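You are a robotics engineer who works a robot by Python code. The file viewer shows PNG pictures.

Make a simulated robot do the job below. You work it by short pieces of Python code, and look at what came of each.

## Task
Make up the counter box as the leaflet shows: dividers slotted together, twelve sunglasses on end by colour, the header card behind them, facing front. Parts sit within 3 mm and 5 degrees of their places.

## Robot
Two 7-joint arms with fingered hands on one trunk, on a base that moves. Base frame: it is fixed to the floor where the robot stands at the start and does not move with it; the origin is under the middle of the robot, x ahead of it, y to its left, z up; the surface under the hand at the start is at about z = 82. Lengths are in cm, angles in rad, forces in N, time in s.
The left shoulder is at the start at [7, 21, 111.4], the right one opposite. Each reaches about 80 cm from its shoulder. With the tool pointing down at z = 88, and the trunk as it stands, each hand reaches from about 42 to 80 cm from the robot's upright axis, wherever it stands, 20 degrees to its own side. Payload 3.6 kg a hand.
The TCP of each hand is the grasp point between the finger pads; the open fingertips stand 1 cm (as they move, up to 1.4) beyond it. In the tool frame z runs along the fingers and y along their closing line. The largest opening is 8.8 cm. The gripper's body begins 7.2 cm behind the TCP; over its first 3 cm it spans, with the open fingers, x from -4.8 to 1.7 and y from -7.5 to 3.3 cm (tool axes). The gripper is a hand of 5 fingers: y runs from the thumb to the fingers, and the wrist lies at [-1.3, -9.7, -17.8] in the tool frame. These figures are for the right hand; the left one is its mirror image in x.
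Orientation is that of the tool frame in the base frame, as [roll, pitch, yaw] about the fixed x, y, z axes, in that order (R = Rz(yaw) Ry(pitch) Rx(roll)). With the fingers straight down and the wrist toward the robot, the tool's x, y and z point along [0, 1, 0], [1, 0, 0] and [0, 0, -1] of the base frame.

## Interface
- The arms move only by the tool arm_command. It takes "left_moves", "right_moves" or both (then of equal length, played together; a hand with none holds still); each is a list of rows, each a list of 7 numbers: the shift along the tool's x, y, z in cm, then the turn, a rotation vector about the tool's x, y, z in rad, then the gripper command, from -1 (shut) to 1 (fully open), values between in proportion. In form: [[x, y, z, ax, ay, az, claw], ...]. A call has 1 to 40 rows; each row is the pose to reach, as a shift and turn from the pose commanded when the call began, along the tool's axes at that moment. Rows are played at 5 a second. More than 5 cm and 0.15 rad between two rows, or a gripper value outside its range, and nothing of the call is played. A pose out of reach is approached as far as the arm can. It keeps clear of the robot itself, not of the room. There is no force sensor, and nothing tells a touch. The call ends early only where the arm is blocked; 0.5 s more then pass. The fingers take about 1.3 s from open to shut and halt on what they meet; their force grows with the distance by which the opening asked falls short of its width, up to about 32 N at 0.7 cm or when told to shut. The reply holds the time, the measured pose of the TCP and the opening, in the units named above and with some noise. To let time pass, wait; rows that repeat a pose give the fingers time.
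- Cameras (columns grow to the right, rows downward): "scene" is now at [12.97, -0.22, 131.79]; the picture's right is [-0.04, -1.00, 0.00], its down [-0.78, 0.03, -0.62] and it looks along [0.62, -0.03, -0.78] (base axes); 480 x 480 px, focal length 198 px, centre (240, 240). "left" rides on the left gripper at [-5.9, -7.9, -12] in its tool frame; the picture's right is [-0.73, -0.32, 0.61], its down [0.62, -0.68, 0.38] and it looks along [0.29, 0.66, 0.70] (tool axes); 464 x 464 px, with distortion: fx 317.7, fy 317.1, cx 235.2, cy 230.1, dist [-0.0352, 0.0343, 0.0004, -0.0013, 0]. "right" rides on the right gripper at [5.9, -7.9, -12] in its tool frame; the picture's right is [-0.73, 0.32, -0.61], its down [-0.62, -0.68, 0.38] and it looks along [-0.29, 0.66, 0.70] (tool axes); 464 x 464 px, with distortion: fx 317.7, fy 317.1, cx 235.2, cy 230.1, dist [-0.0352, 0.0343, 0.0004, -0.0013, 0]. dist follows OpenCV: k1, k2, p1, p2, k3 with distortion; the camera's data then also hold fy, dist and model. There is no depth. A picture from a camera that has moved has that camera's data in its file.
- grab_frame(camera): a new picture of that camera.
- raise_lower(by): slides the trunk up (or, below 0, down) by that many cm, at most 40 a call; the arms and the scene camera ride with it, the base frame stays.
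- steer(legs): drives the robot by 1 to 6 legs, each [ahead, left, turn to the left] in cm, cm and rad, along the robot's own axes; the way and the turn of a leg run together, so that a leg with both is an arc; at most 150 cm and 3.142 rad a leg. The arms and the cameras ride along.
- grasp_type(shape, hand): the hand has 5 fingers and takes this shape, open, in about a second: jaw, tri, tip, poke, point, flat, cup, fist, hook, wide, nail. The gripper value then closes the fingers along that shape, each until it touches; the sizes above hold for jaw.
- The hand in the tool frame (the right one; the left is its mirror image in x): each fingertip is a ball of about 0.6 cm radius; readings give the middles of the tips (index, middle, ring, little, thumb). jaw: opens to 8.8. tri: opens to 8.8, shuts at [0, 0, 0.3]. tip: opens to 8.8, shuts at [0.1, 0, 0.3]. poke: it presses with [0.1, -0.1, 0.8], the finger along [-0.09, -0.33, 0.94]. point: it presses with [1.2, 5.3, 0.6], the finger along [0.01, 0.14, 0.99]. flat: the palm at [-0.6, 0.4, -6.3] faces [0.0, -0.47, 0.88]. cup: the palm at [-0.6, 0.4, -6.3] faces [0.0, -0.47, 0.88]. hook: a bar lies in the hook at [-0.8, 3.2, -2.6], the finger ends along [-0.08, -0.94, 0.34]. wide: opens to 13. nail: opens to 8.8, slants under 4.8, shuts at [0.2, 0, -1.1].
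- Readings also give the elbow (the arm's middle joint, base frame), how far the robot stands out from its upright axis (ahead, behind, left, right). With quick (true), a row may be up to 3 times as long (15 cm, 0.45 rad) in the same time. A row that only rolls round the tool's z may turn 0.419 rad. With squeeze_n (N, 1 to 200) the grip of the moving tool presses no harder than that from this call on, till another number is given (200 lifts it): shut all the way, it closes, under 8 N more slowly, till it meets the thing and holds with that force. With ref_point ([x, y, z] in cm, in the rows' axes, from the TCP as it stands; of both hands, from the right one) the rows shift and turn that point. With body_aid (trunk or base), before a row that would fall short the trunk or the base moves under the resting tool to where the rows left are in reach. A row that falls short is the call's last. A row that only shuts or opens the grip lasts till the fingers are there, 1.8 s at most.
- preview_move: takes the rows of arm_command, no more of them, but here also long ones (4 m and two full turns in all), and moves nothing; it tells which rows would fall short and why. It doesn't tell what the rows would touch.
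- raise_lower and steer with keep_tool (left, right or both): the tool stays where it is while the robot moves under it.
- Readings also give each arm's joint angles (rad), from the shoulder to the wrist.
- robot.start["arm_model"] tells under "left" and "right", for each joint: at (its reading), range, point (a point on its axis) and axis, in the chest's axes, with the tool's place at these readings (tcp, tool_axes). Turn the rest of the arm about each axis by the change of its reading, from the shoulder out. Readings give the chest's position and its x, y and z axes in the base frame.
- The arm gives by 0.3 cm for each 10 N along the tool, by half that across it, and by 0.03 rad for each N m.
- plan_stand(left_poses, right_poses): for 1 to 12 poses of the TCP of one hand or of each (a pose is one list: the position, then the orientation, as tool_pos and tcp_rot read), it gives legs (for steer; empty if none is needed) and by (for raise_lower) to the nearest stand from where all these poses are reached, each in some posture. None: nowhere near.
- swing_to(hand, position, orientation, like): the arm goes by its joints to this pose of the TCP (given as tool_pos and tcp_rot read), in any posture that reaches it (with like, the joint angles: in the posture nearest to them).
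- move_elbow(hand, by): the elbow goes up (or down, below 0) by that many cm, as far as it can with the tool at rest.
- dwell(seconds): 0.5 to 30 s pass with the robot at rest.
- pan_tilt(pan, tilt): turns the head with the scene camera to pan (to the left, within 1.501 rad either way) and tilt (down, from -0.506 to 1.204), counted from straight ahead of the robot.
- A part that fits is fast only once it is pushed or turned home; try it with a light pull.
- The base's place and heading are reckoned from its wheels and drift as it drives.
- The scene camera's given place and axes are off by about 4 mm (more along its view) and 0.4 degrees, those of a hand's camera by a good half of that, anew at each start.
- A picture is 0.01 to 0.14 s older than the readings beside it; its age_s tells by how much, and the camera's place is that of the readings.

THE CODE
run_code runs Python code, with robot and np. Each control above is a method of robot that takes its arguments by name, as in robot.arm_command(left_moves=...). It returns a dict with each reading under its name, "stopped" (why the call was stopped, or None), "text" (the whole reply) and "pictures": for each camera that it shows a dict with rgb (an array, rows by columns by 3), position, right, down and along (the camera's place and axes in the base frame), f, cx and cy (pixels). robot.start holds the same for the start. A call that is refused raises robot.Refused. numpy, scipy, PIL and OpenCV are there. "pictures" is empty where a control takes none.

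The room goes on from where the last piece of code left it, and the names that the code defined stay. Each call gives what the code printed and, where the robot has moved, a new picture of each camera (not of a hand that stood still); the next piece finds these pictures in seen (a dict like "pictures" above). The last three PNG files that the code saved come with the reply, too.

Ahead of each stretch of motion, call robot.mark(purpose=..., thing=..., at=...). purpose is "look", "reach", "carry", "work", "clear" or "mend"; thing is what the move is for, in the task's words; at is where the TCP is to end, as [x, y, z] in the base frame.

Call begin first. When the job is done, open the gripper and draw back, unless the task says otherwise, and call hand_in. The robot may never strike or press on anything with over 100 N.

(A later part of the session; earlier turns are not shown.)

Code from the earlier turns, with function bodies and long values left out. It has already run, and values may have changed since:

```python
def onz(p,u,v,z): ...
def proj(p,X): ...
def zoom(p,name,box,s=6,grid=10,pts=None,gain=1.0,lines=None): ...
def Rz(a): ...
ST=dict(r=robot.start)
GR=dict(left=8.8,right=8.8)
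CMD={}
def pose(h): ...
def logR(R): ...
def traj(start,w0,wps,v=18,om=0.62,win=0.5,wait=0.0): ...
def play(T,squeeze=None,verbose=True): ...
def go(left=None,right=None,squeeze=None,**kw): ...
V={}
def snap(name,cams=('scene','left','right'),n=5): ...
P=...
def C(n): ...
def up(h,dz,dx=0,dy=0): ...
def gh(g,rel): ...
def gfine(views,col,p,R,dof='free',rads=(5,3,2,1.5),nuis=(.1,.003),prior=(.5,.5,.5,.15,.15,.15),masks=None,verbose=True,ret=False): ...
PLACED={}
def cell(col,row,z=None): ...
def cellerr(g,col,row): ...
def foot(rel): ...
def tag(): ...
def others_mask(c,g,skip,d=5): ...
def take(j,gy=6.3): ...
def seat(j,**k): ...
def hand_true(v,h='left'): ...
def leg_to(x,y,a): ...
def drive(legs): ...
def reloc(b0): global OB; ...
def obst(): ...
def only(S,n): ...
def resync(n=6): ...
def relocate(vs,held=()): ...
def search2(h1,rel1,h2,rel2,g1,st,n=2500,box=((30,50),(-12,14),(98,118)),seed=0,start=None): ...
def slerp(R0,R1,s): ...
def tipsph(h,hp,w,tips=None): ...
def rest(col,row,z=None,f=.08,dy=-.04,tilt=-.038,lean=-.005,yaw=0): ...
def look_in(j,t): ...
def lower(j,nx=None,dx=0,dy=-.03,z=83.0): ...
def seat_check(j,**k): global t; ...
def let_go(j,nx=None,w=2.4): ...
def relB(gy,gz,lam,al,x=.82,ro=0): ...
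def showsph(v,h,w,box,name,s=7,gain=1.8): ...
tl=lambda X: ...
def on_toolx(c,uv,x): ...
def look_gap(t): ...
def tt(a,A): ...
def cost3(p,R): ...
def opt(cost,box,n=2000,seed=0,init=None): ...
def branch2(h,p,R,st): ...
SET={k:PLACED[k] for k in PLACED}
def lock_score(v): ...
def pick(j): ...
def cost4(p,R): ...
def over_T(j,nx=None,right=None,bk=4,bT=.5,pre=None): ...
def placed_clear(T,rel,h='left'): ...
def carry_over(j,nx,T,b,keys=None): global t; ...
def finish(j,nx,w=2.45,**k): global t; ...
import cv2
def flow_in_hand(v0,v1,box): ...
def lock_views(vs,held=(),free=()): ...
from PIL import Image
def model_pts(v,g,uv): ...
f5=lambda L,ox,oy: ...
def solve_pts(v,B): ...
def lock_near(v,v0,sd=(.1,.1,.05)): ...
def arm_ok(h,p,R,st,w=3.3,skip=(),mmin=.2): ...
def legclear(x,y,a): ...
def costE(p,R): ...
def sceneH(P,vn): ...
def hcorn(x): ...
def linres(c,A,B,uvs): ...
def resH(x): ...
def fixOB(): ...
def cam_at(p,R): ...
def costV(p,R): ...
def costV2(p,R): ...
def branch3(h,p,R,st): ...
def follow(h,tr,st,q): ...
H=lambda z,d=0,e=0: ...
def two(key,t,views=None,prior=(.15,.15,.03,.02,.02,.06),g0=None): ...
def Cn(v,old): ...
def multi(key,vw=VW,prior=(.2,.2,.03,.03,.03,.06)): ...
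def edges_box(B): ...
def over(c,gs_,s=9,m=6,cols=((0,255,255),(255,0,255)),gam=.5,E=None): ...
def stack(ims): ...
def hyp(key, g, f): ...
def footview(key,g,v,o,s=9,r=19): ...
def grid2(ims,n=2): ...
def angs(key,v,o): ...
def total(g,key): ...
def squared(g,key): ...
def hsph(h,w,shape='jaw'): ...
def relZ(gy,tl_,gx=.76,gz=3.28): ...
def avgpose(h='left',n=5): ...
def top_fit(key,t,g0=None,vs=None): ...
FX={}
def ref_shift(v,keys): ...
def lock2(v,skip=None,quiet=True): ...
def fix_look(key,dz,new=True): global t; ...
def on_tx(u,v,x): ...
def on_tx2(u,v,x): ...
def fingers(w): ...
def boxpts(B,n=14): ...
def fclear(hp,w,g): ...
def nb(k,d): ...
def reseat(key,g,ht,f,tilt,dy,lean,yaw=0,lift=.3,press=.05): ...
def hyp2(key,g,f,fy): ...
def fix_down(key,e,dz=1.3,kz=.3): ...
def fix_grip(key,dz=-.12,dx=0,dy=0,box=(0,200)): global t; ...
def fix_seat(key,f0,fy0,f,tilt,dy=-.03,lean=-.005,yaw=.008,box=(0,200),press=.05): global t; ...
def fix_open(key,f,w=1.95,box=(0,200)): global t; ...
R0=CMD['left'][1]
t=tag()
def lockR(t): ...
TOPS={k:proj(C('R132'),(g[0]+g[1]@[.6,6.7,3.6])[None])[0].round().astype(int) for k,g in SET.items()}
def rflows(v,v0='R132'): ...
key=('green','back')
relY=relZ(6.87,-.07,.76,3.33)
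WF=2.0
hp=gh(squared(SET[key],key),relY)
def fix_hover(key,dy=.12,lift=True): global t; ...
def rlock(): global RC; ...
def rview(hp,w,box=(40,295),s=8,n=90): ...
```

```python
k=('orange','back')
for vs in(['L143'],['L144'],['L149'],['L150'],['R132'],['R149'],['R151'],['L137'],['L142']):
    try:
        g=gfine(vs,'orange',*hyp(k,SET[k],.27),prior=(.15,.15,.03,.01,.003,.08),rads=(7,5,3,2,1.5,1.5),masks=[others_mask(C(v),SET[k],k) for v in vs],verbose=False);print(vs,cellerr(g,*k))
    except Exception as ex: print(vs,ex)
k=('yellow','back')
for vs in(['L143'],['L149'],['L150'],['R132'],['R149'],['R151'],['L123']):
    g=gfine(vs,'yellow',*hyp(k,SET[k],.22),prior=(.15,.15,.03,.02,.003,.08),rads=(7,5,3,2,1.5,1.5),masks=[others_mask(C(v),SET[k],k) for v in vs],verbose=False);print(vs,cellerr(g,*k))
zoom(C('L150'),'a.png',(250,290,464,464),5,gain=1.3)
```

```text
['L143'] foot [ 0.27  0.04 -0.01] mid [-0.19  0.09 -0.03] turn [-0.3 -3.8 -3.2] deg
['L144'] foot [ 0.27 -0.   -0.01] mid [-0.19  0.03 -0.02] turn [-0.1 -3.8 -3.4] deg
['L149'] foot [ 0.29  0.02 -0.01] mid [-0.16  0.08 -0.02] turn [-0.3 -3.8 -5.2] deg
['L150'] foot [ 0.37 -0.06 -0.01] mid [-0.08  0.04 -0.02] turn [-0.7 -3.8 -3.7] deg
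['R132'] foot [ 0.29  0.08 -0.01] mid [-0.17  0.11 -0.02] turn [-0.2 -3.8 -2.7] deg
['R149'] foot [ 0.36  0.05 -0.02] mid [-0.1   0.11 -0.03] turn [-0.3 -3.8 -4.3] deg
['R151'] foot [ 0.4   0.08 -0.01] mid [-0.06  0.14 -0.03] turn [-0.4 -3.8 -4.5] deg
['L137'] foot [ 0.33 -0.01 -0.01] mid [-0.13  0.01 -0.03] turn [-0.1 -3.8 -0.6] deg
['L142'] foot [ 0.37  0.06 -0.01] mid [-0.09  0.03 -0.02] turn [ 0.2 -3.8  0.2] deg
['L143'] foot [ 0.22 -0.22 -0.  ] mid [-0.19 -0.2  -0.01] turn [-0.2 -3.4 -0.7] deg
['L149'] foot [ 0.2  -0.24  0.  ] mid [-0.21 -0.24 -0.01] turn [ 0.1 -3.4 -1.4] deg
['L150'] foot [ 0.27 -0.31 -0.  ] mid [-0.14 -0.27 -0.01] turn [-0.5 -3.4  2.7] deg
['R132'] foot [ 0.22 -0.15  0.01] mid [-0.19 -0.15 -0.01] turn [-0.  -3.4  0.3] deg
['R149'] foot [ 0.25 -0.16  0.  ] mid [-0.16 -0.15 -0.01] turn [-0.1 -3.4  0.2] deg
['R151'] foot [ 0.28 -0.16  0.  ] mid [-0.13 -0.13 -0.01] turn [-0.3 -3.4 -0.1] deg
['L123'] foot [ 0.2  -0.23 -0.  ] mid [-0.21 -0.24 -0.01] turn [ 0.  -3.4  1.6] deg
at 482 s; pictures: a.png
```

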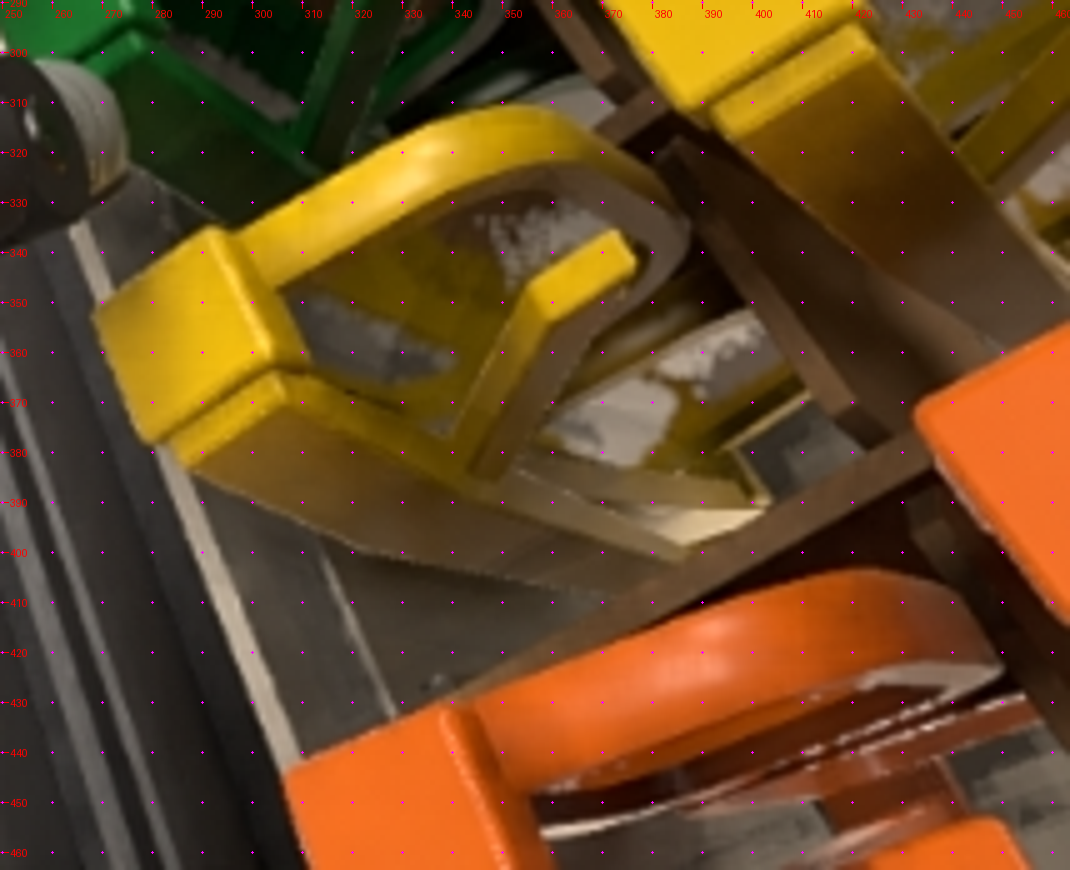

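```python
k=('orange','back');g=hyp(k,SET[k],.28);pin=g[0]+g[1]@[.7,0,2.9];Rn=Rz(-.031)@g[1];SET[k]=PLACED[k]=(pin-Rn@[.7,0,2.9],Rn)
key=k;relY=relZ(6.85,-.095,.84,3.33)
hp=gh(squared(SET[key],key),relY);print([fclear(hp,2.05,g_) for g_ in(nb(key,-1),SET[key],nb(key,1))])
def fix_hover(key,dy=.1,lift=True):
    global t
    hp=gh(squared(SET[key],key),relY);R0=CMD['left'][1]
    w=([dict(p=up('left',.5),R=R0,v=1.5),dict(p=up('left',1.3),R=R0,v=4),dict(p=up('left',2.),R=R0,v=9)] if lift else [dict(p=up('left',.6),R=R0,v=5)])+[dict(p=hp[0]+[-.13,dy,2.],R=hp[1],w=WF,v=12),dict(p=hp[0]+[-.13,dy,1.3],R=hp[1],v=6)]
    TL=traj(CMD['left'],GR['left'],w,win=.3)
    print('clear',min(min(min(fclear(x[:2],2.1,g_)) for g_ in SET.values()) for x in TL[4 if lift else 0:]))
    robot.mark(purpose='mend',thing=key[0]+' sunglasses',at=hp[0].round(1).tolist())
    play({'left':TL});return fix_look(key,1.3)
e=fix_hover(key,lift=False)
Image.fromarray(rview(FX['ht'],2.05,(0,225))).save('b.png')
```

```text
[(3.93, 0.05), (0.14, 0.24), (0.35, 4.01)]
clear 0.59
left at [39.99 27.1  97.51] err [ 0.22 -0.14 -0.03] [ 0.003 -0.004 -0.   ] w 1.77 q [1.28, 0.53, -1.68, 1.81, 1.85, -0.85, -1.04]
L152 [-0.06  0.03 -0.  ] [ 0.    -0.    -0.001] refs ['rf', 'rb', 'of', 'yf'] [[0.02, -0.01], [-0.07, -0.06], [0.03, -0.03], [-0.0, -0.08]] 58
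('orange', 'back') foot [ 0.34 -0.   -0.  ] mid [-0.11  0.05 -0.02] turn [-0.3 -3.8 -2.5] deg
to go [0.03 0.02 0.04] true-cmd [ 0.16 -0.13 -0.03] turn [-0.003  0.005 -0.   ]
R153 [-0.09  0.07  0.07] [-0.002 -0.001 -0.003] [99, 100, 100, 57, 100, 99, 99]
at 485 s; pictures: scene, left, a.png, b.png
```

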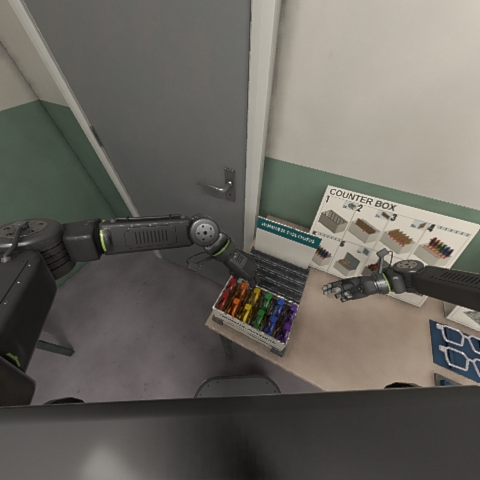

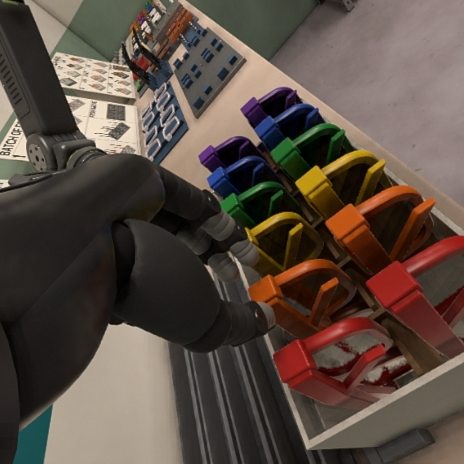

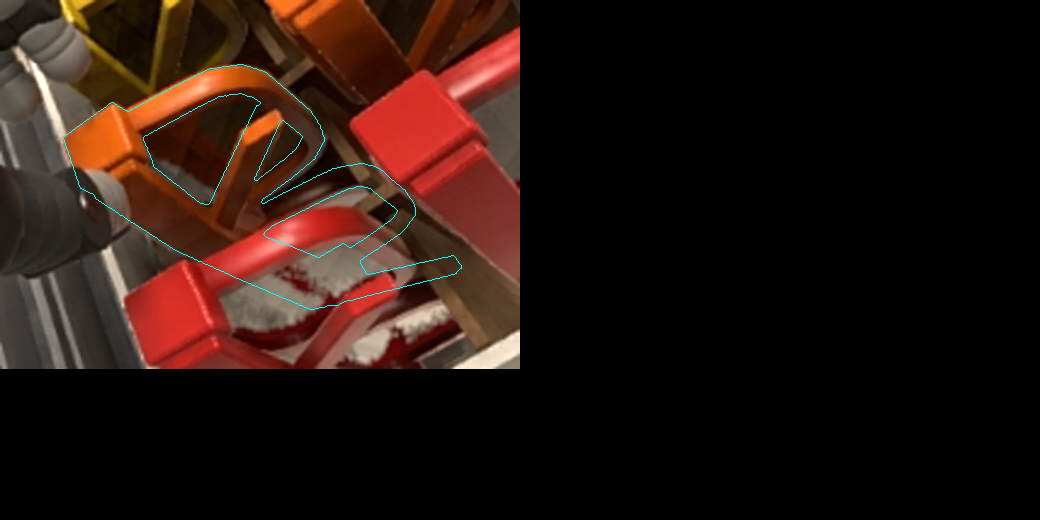

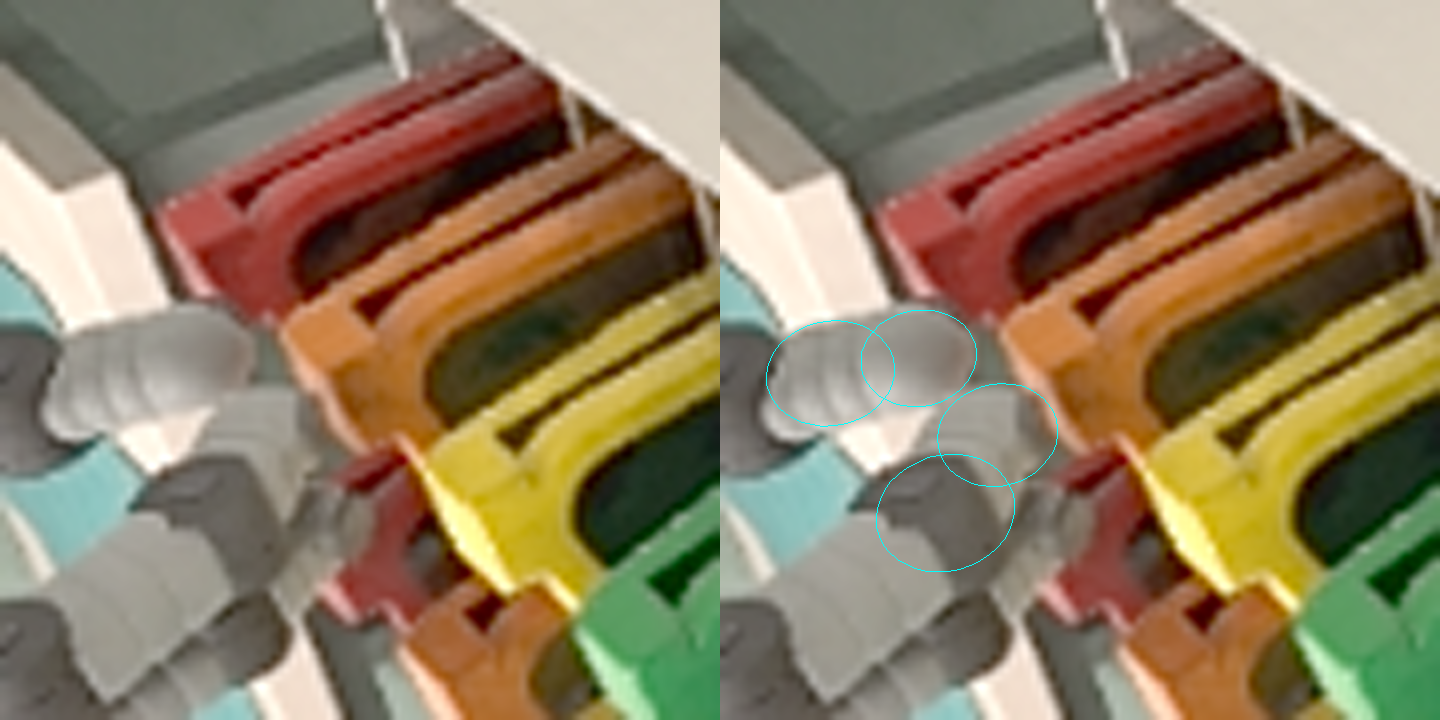

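```python
Image.fromarray(grid2([footview(('red','back'),SET['red','back'],'L'+t,None)],1)).save('c.png');print(cellerr(top_fit(('red','back'),t),'red','back'))
e=fix_down(key,e,1.33)
Image.fromarray(rview(FX['ht'],2.05,(0,225))).save('b.png')
```

```text
foot [ 0.05 -0.22  0.04] mid [-0.27 -0.01  0.03] turn [-1.7 -2.6 -0.5] deg
left at [39.86 27.08 96.31] err [ 0.07 -0.18  0.09] [ 0.003 -0.004 -0.   ] w 1.77 q [1.25, 0.52, -1.69, 1.79, 1.84, -0.84, -1.07]
L154 [ 0.1  -0.02  0.01] [ 0.001 -0.001  0.   ] refs ['rf', 'rb', 'of', 'yf'] [[0.03, -0.02], [0.02, -0.09], [0.03, -0.05], [-0.0, -0.12]] 31
('orange', 'back') foot [ 0.34 -0.01 -0.  ] mid [-0.11  0.03 -0.02] turn [-0.3 -3.7 -2.5] deg
to go [ 0.01  0.07 -0.08] true-cmd [ 0.17 -0.21  0.11] turn [-0.002  0.006  0.001]
[0.77 6.93 3.33] [(3.89, 0.27), (0.07, 0.06), (0.43, 3.79)] [[-0.63, 1.56, 0.33], [0.75, 1.61, 0.39], [2.14, -0.59, -4.74], [3.04, -0.65, -5.2], [-0.01, -1.79, 0.34]]
R155 [-0.09  0.05  0.06] [-0.002 -0.002 -0.002] [88, 89, 88, 50, 89, 89, 88]
at 486 s; pictures: scene, left, c.png, a.png, b.png
```

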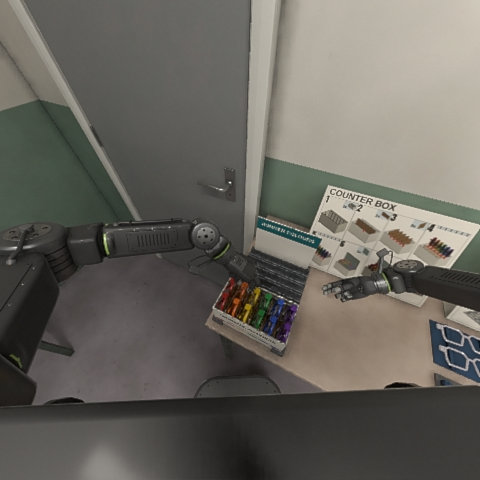

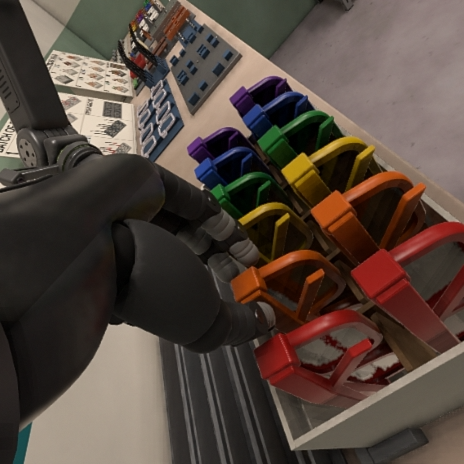

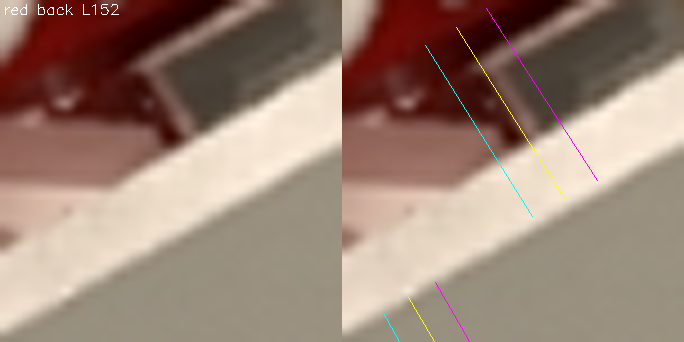

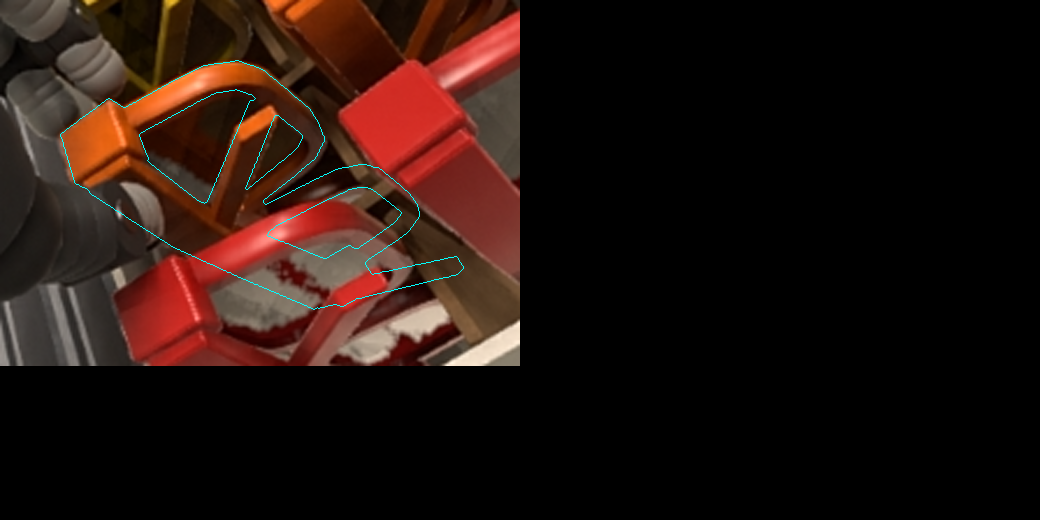

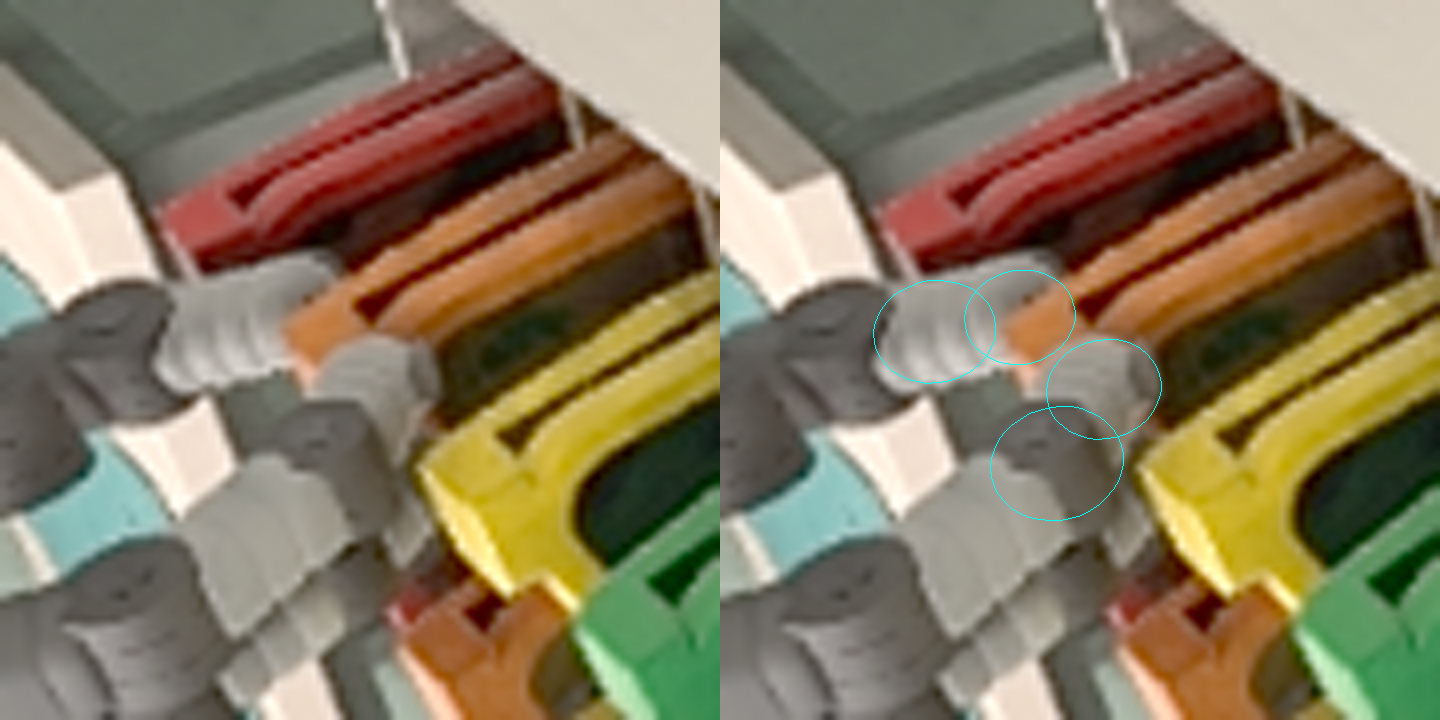

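```python
SET['red','back']=PLACED['red','back']=hyp2(('red','back'),top_fit(('red','back'),'152'),.19,-.1)
fix_grip(key,-.08,box=(0,225))
```

```text
left at [39.87 27.09 96.29] err [ 0.08 -0.17  0.15] [ 0.003 -0.004  0.001] w 1.77 q [1.25, 0.52, -1.69, 1.79, 1.84, -0.84, -1.07]
left at [39.92 27.09 96.07] err [ 0.13 -0.17 -0.07] [ 0.005 -0.004  0.001] w 1.0 q [1.25, 0.52, -1.69, 1.78, 1.84, -0.84, -1.07]
[[-0.69, 1.2, 0.35], [0.83, 1.18, 0.35], [2.07, -0.54, -5.09], [2.87, -0.68, -5.49], [-0.02, -1.38, 0.24]]
L156 [0.06 0.04 0.02] [ 0.    -0.001 -0.   ] refs ['rf', 'rb', 'of', 'yf'] [[0.03, -0.03], [0.09, -0.01], [0.02, -0.08], [-0.01, -0.16]] 45
foot [ 0.31 -0.02  0.01] mid [-0.14 -0.05 -0.  ] turn [ 0.2 -3.7  1.5] deg
[0.92 6.68 3.34] [ 0.2  -0.13 -0.05]
R157 [-0.08  0.01  0.06] [-0.001 -0.003 -0.001] [76, 76, 76, 45, 76, 76, 45]
at 488 s; pictures: scene, left, a.png, b.png
```

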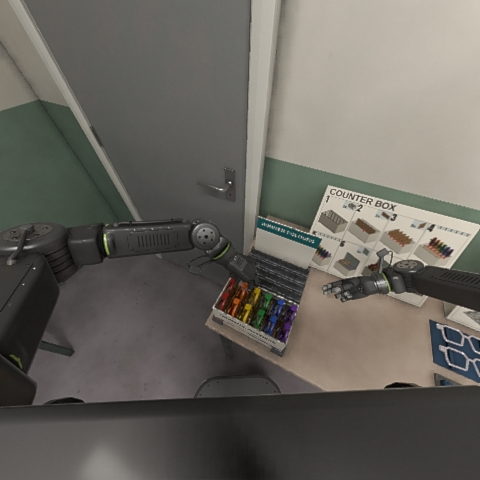

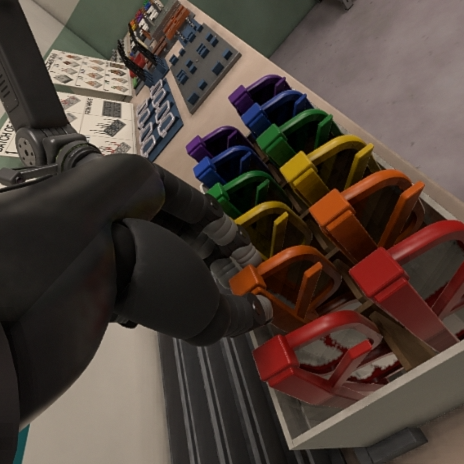

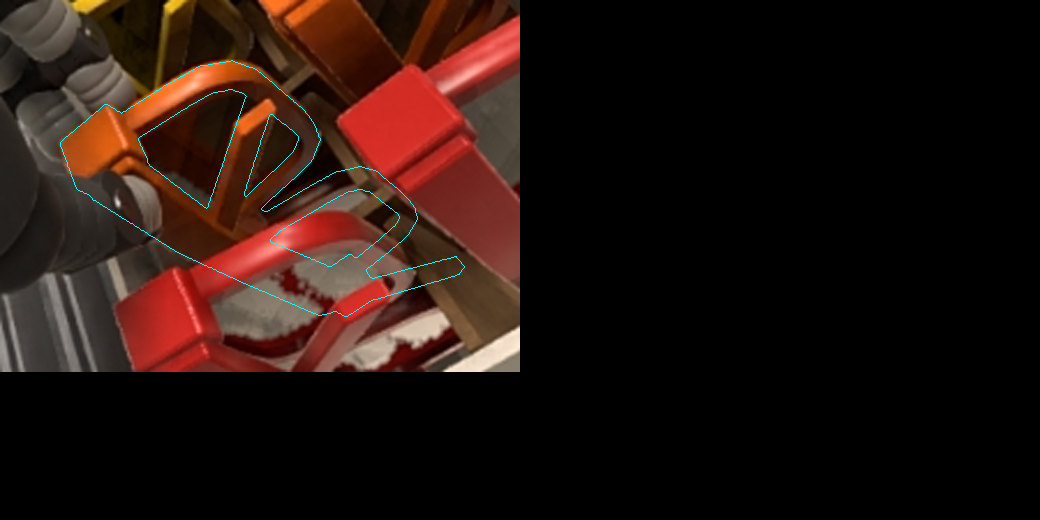

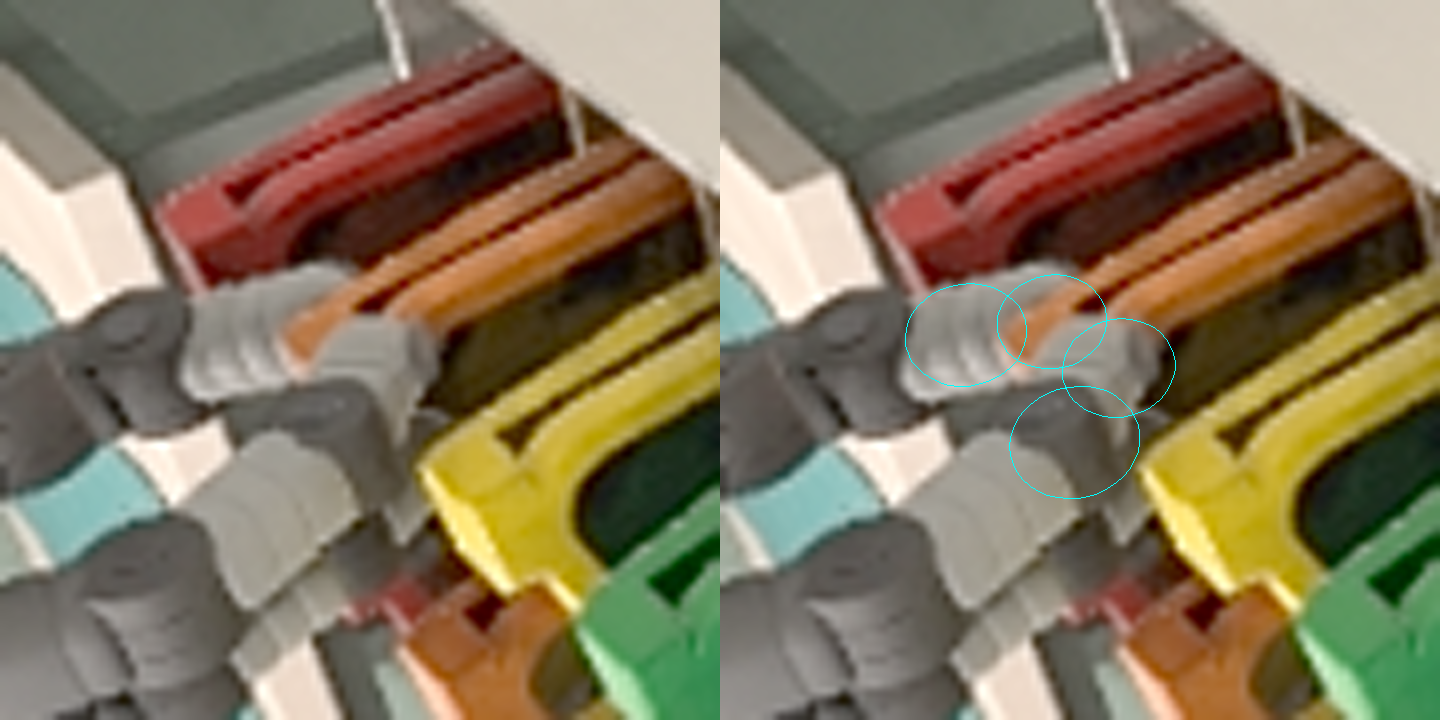

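```python
fix_open(key,.26,1.75,box=(0,225))
```

```text
left at [39.93 27.09 96.08] err [ 0.14 -0.17 -0.06] [ 0.003 -0.004  0.001] w 1.84 q [1.25, 0.52, -1.69, 1.78, 1.84, -0.84, -1.07]
L158 [0.06 0.03 0.02] [ 0.    -0.001 -0.   ] refs ['rf', 'rb', 'of', 'yf'] [[0.03, -0.03], [0.08, 0.07], [0.02, -0.07], [-0.01, -0.15]] 48
foot [0.26 0.02 0.03] mid [-0.18 -0.03  0.01] turn [ 0.4 -3.6  0.7] deg top [-0.61 -0.06  0.06]
R159 [-0.08  0.08  0.07] [-0.002 -0.002 -0.003] [86, 86, 86, 55, 86, 86, 86]
at 489 s; pictures: scene, left, a.png, b.png
```

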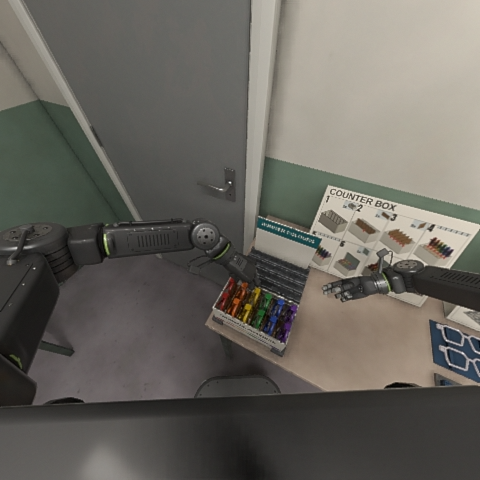

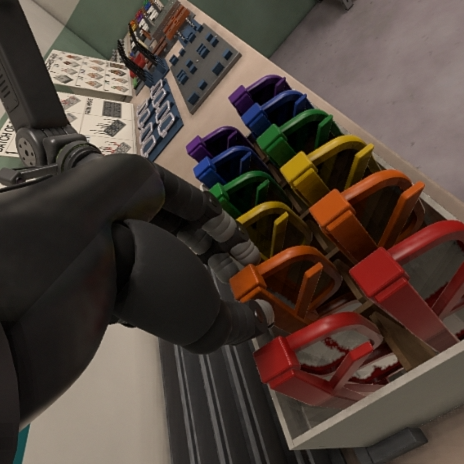

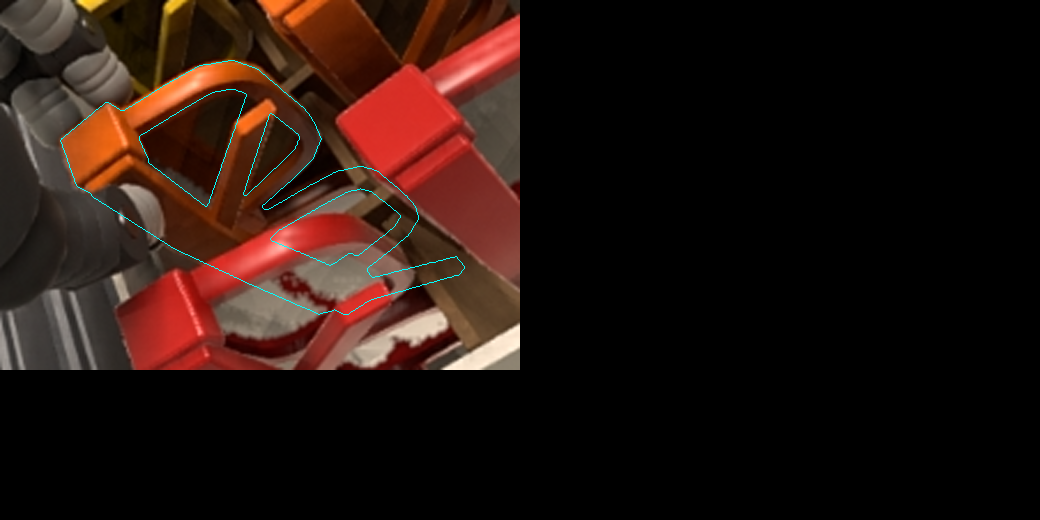

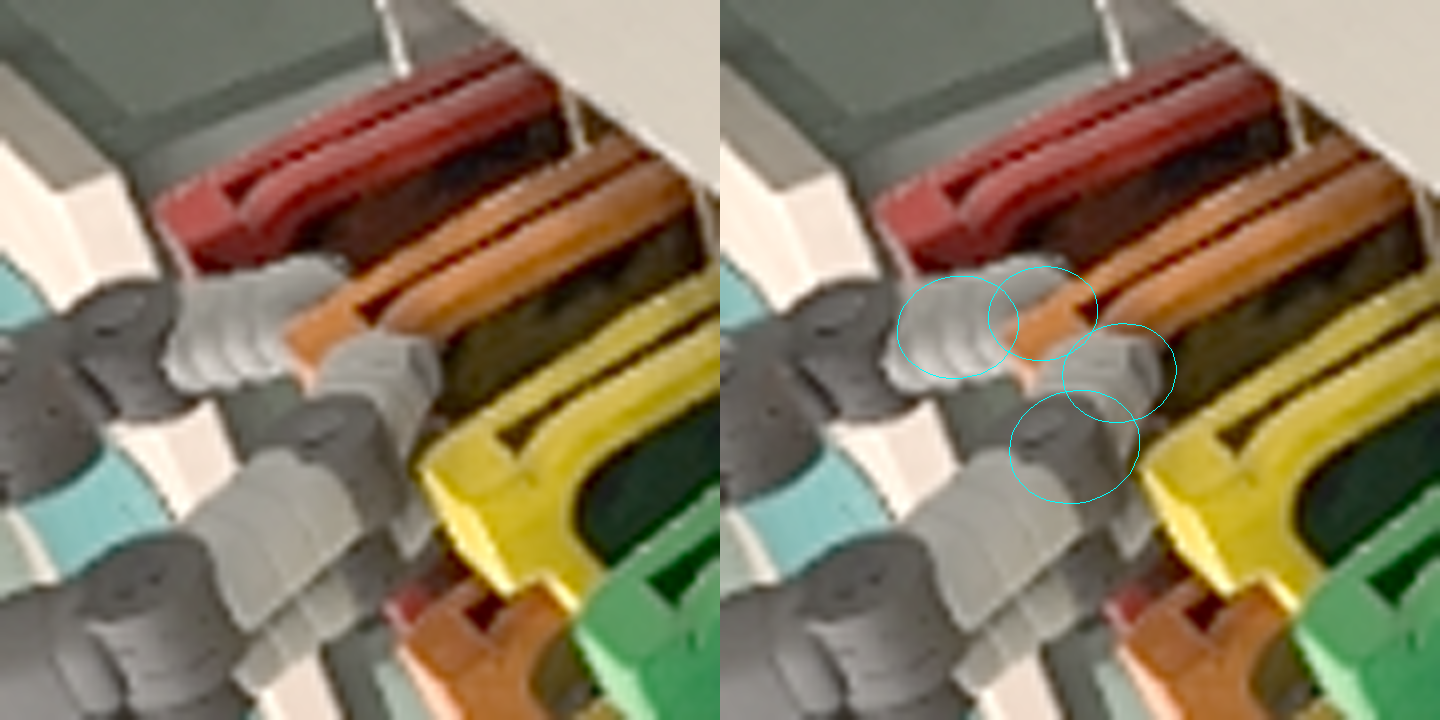

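```python
key=('yellow','back');relY=relZ(6.85,-.105,.84,3.33);WF=2.06
hp=gh(squared(SET[key],key),relY);print([fclear(hp,2.1,g_) for g_ in(nb(key,-1),SET[key],nb(key,1))])
e=fix_hover(key,dy=.12)
for k in(('red','back'),('orange','back')): print(k,cellerr(top_fit(k,t),*k))
Image.fromarray(rview(FX['ht'],2.1,(15,245))).save('b.png')
Image.fromarray(grid2([footview(k,SET[k],'L'+t,None) for k in(('red','back'),('orange','back'))])).save('c.png')
```

```text
[(3.94, 0.03), (0.19, 0.25), (0.09, 3.65)]
clear 0.62
left at [39.98 23.32 97.58] err [ 0.14 -0.1   0.03] [0.    0.    0.001] w 2.08 q [1.29, 0.44, -1.71, 1.81, 1.81, -0.8, -0.94]
L160 [ 0.09 -0.27 -0.03] [-0.001  0.    -0.   ] refs ['of', 'ob', 'yf', 'gf'] [[0.0, 0.06], [-0.02, 0.1], [-0.01, 0.06], [0.02, 0.02]] 18
('yellow', 'back') foot [ 0.2  -0.25 -0.01] mid [-0.19 -0.23 -0.02] turn [-0.2 -3.3  2. ] deg
to go [-0.08  0.26  0.  ] true-cmd [ 0.22 -0.35 -0.  ] turn [-0.001  0.001 -0.001]
('red', 'back') foot [0.13 0.03 0.04] mid [-0.26  0.22  0.02] turn [-1.5 -3.2 -1.3] deg
('orange', 'back') foot [ 0.27 -0.09  0.01] mid [-0.18 -0.05 -0.  ] turn [-0.3 -3.7  0.7] deg
R161 [-0.08  0.06  0.07] [-0.002 -0.002 -0.002] [95, 94, 95, 55, 96, 97, 97]
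at 491 s; pictures: scene, left, a.png, b.png, c.png
```

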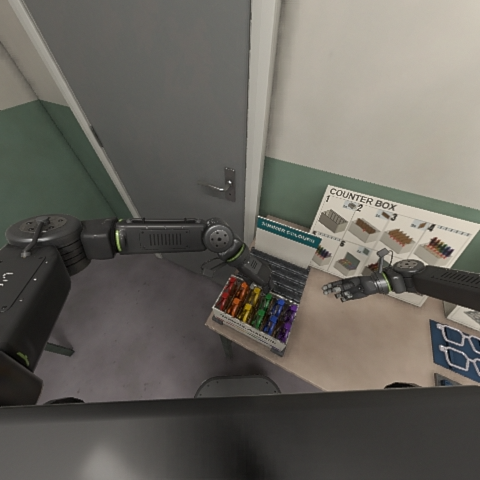

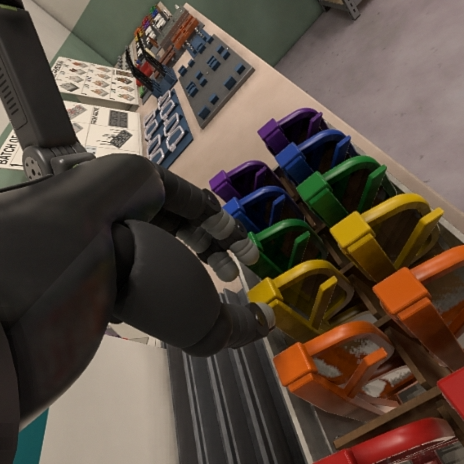

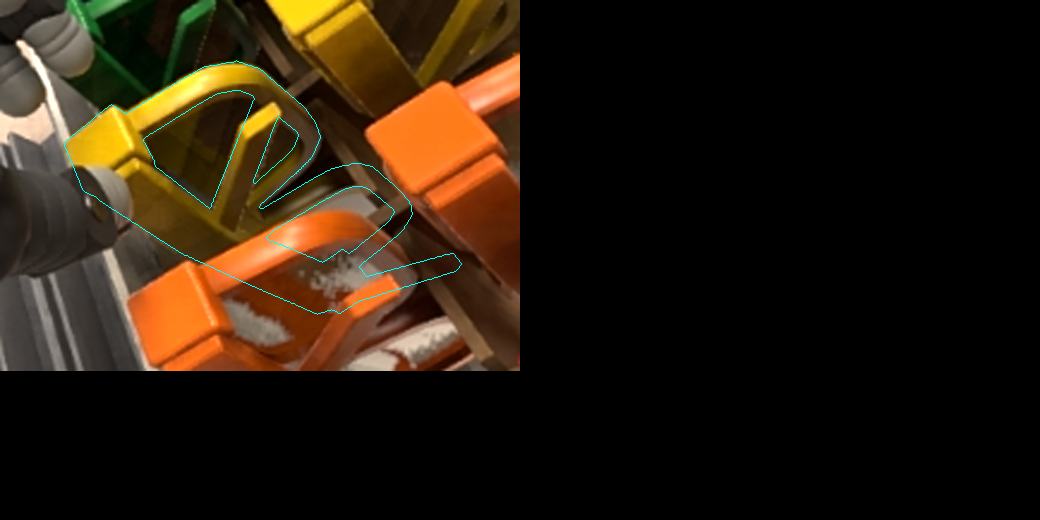

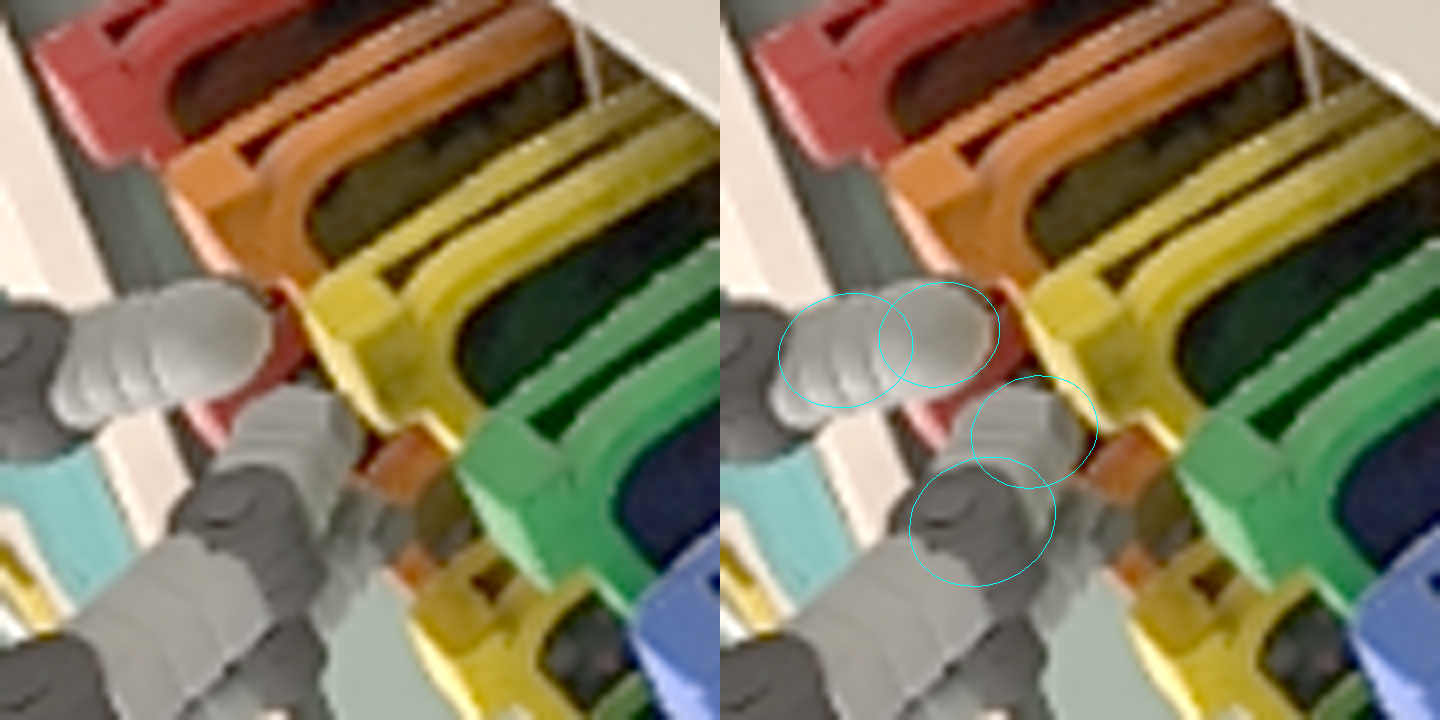

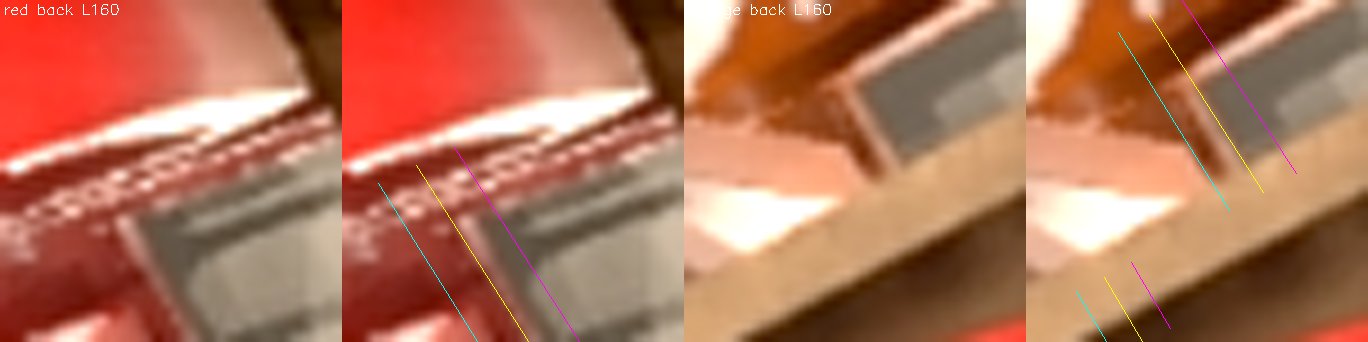

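```python
T_=np.array([.7,6.94,3.3])
def topof(g,k): c=cell(*k);return (Rz(P['bw']).T@(g[0]+g[1]@T_-c[0]-c[1]@T_)).round(2)
def meas(k,vs,f=None,sd=(.15,.15,.02,.02,.003,.06)):
    g0=SET[k] if f is None else hyp(k,SET[k],f)
    g=gfine(vs,k[0],*g0,prior=sd,nuis=(.03,.001),rads=(7,5,3,2,1.5,1.5),masks=[others_mask(C(v),g0,k) for v in vs],verbose=False);print(k,vs,cellerr(g,*k),'top',topof(g,k)[:2]);return g
k=('red','back')
for vs in(['L149'],['L152'],['L158'],['L160'],['R149'],['R153'],['R159'],['R161']): meas(k,vs,.18)
k=('orange','back')
for vs in(['L160'],['R161'],['R153']): meas(k,vs,.42)
zoom(C('L160'),'a.png',(250,290,464,464),5,gain=1.3)
```

```text
('red', 'back') ['L149'] foot [ 0.12 -0.15  0.04] mid [-0.26  0.02  0.02] turn [-1.4 -3.2 -0.7] deg top [-0.65  0.17]
('red', 'back') ['L152'] foot [ 0.18 -0.44  0.04] mid [-0.21 -0.11  0.02] turn [-2.8 -3.2  0.5] deg top [-0.59  0.24]
('red', 'back') ['L158'] foot [ 0.25 -0.41  0.04] mid [-0.13 -0.04  0.02] turn [-3.1 -3.2 -0.3] deg top [-0.52  0.33]
('red', 'back') ['L160'] foot [ 0.27 -0.48  0.04] mid [-0.11 -0.03  0.02] turn [-3.7 -3.2 -2.2] deg top [-0.51  0.39]
('red', 'back') ['R149'] foot [ 0.13 -0.11  0.04] mid [-0.25  0.08  0.03] turn [-1.5 -3.2 -1.2] deg top [-0.64  0.25]
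('red', 'back') ['R153'] foot [ 0.12 -0.13  0.04] mid [-0.26  0.07  0.03] turn [-1.6 -3.2 -0.8] deg top [-0.65  0.25]
('red', 'back') ['R159'] foot [ 0.21 -0.14  0.04] mid [-0.17  0.09  0.03] turn [-1.8 -3.1 -1. ] deg top [-0.56  0.29]
('red', 'back') ['R161'] foot [ 0.23 -0.13  0.04] mid [-0.15  0.08  0.02] turn [-1.7 -3.1 -1. ] deg top [-0.53  0.27]
('orange', 'back') ['L160'] foot [ 0.4  -0.13  0.02] mid [-0.13 -0.07  0.  ] turn [-0.5 -4.3  0.7] deg top [-0.65  0.01]
('orange', 'back') ['R161'] foot [0.44 0.   0.02] mid [-0.07 -0.01  0.  ] turn [ 0.1 -4.3 -0.9] deg top [-0.6  -0.03]
('orange', 'back') ['R153'] foot [0.47 0.01 0.03] mid [-0.04  0.04  0.01] turn [-0.1 -4.3 -3.3] deg top [-0.59  0.01]
at 491 s; pictures: a.png
```

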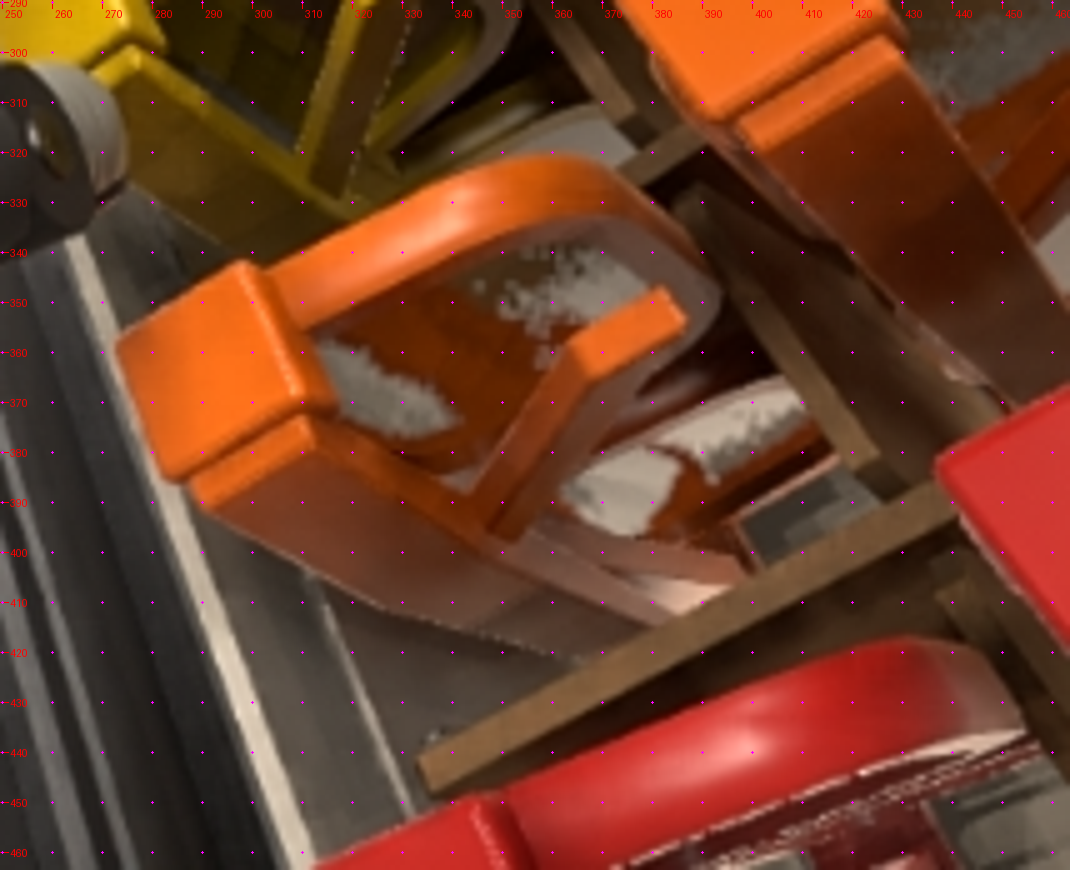

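```python
FC=np.array([.62,-6.15,2.7])
def footxy(k,v,u,w_,o=None):
    c=Cn(v,o) if o else C(v);X=onz(c,u,w_,P['zs']+.8);c0=cell(*k);d=(Rz(P['bw']).T@(X-c0[0]-c0[1]@FC))[:2];print(k,v,d.round(2));return d
footxy(('orange','back'),'L160',396.5,393.5);footxy(('orange','back'),'L150',437.4,441.2);footxy(('yellow','back'),'L150',395.5,378.7);footxy(('red','back'),'L160',435.6,450.2)
def footcrop(k,v,s=9,r=19,o=None):
    c=Cn(v,o) if o else C(v);c0=cell(*k);X0=c0[0]+c0[1]@FC;q0=proj(c,X0[None])[0];lo=np.clip(q0-r,0,464-2*r).astype(int)
    a=np.clip((c['rgb'][lo[1]:lo[1]+2*r,lo[0]:lo[0]+2*r]/255.),0,1);l,h=np.percentile(a,2),np.percentile(a,85);a=(np.clip((a-l*.7)/(h*1.25-l*.7),0,1)**.8*255).astype(np.uint8);a=cv2.resize(a,None,fx=s,fy=s,interpolation=cv2.INTER_CUBIC);b=a.copy()
    for dx in(0,.3,.6):
        for dy in(-.3,0,.3):
            u=(proj(c,(X0+Rz(P['bw'])@[dx,dy,0])[None])[0]-lo+.5)*s;cv2.circle(b,tuple(u.astype(int).tolist()),4 if dx==0 and dy==0 else 2,(255,0,255) if dy==0 else (0,255,255) if dy>0 else (255,255,0),-1)
    cv2.putText(a,f'{k[0]} {k[1]} {v}',(3,14),0,.5,(255,255,255),1);return np.hstack([a,b])
Image.fromarray(grid2([footcrop(*x) for x in[(('red','back'),'L152'),(('red','back'),'L160'),(('orange','back'),'L150'),(('orange','back'),'L160'),(('yellow','back'),'L150'),(('green','back'),'L132'),(('blue','back'),'L132'),(('blue','front'),'L132')]])).save('a.png')
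```

```text
('orange', 'back') L160 [ 0.29 -0.11]
('orange', 'back') L150 [0.19 0.06]
('yellow', 'back') L150 [ 0.23 -0.18]
('red', 'back') L160 [ 0.11 -0.34]
at 491 s; pictures: a.png
```

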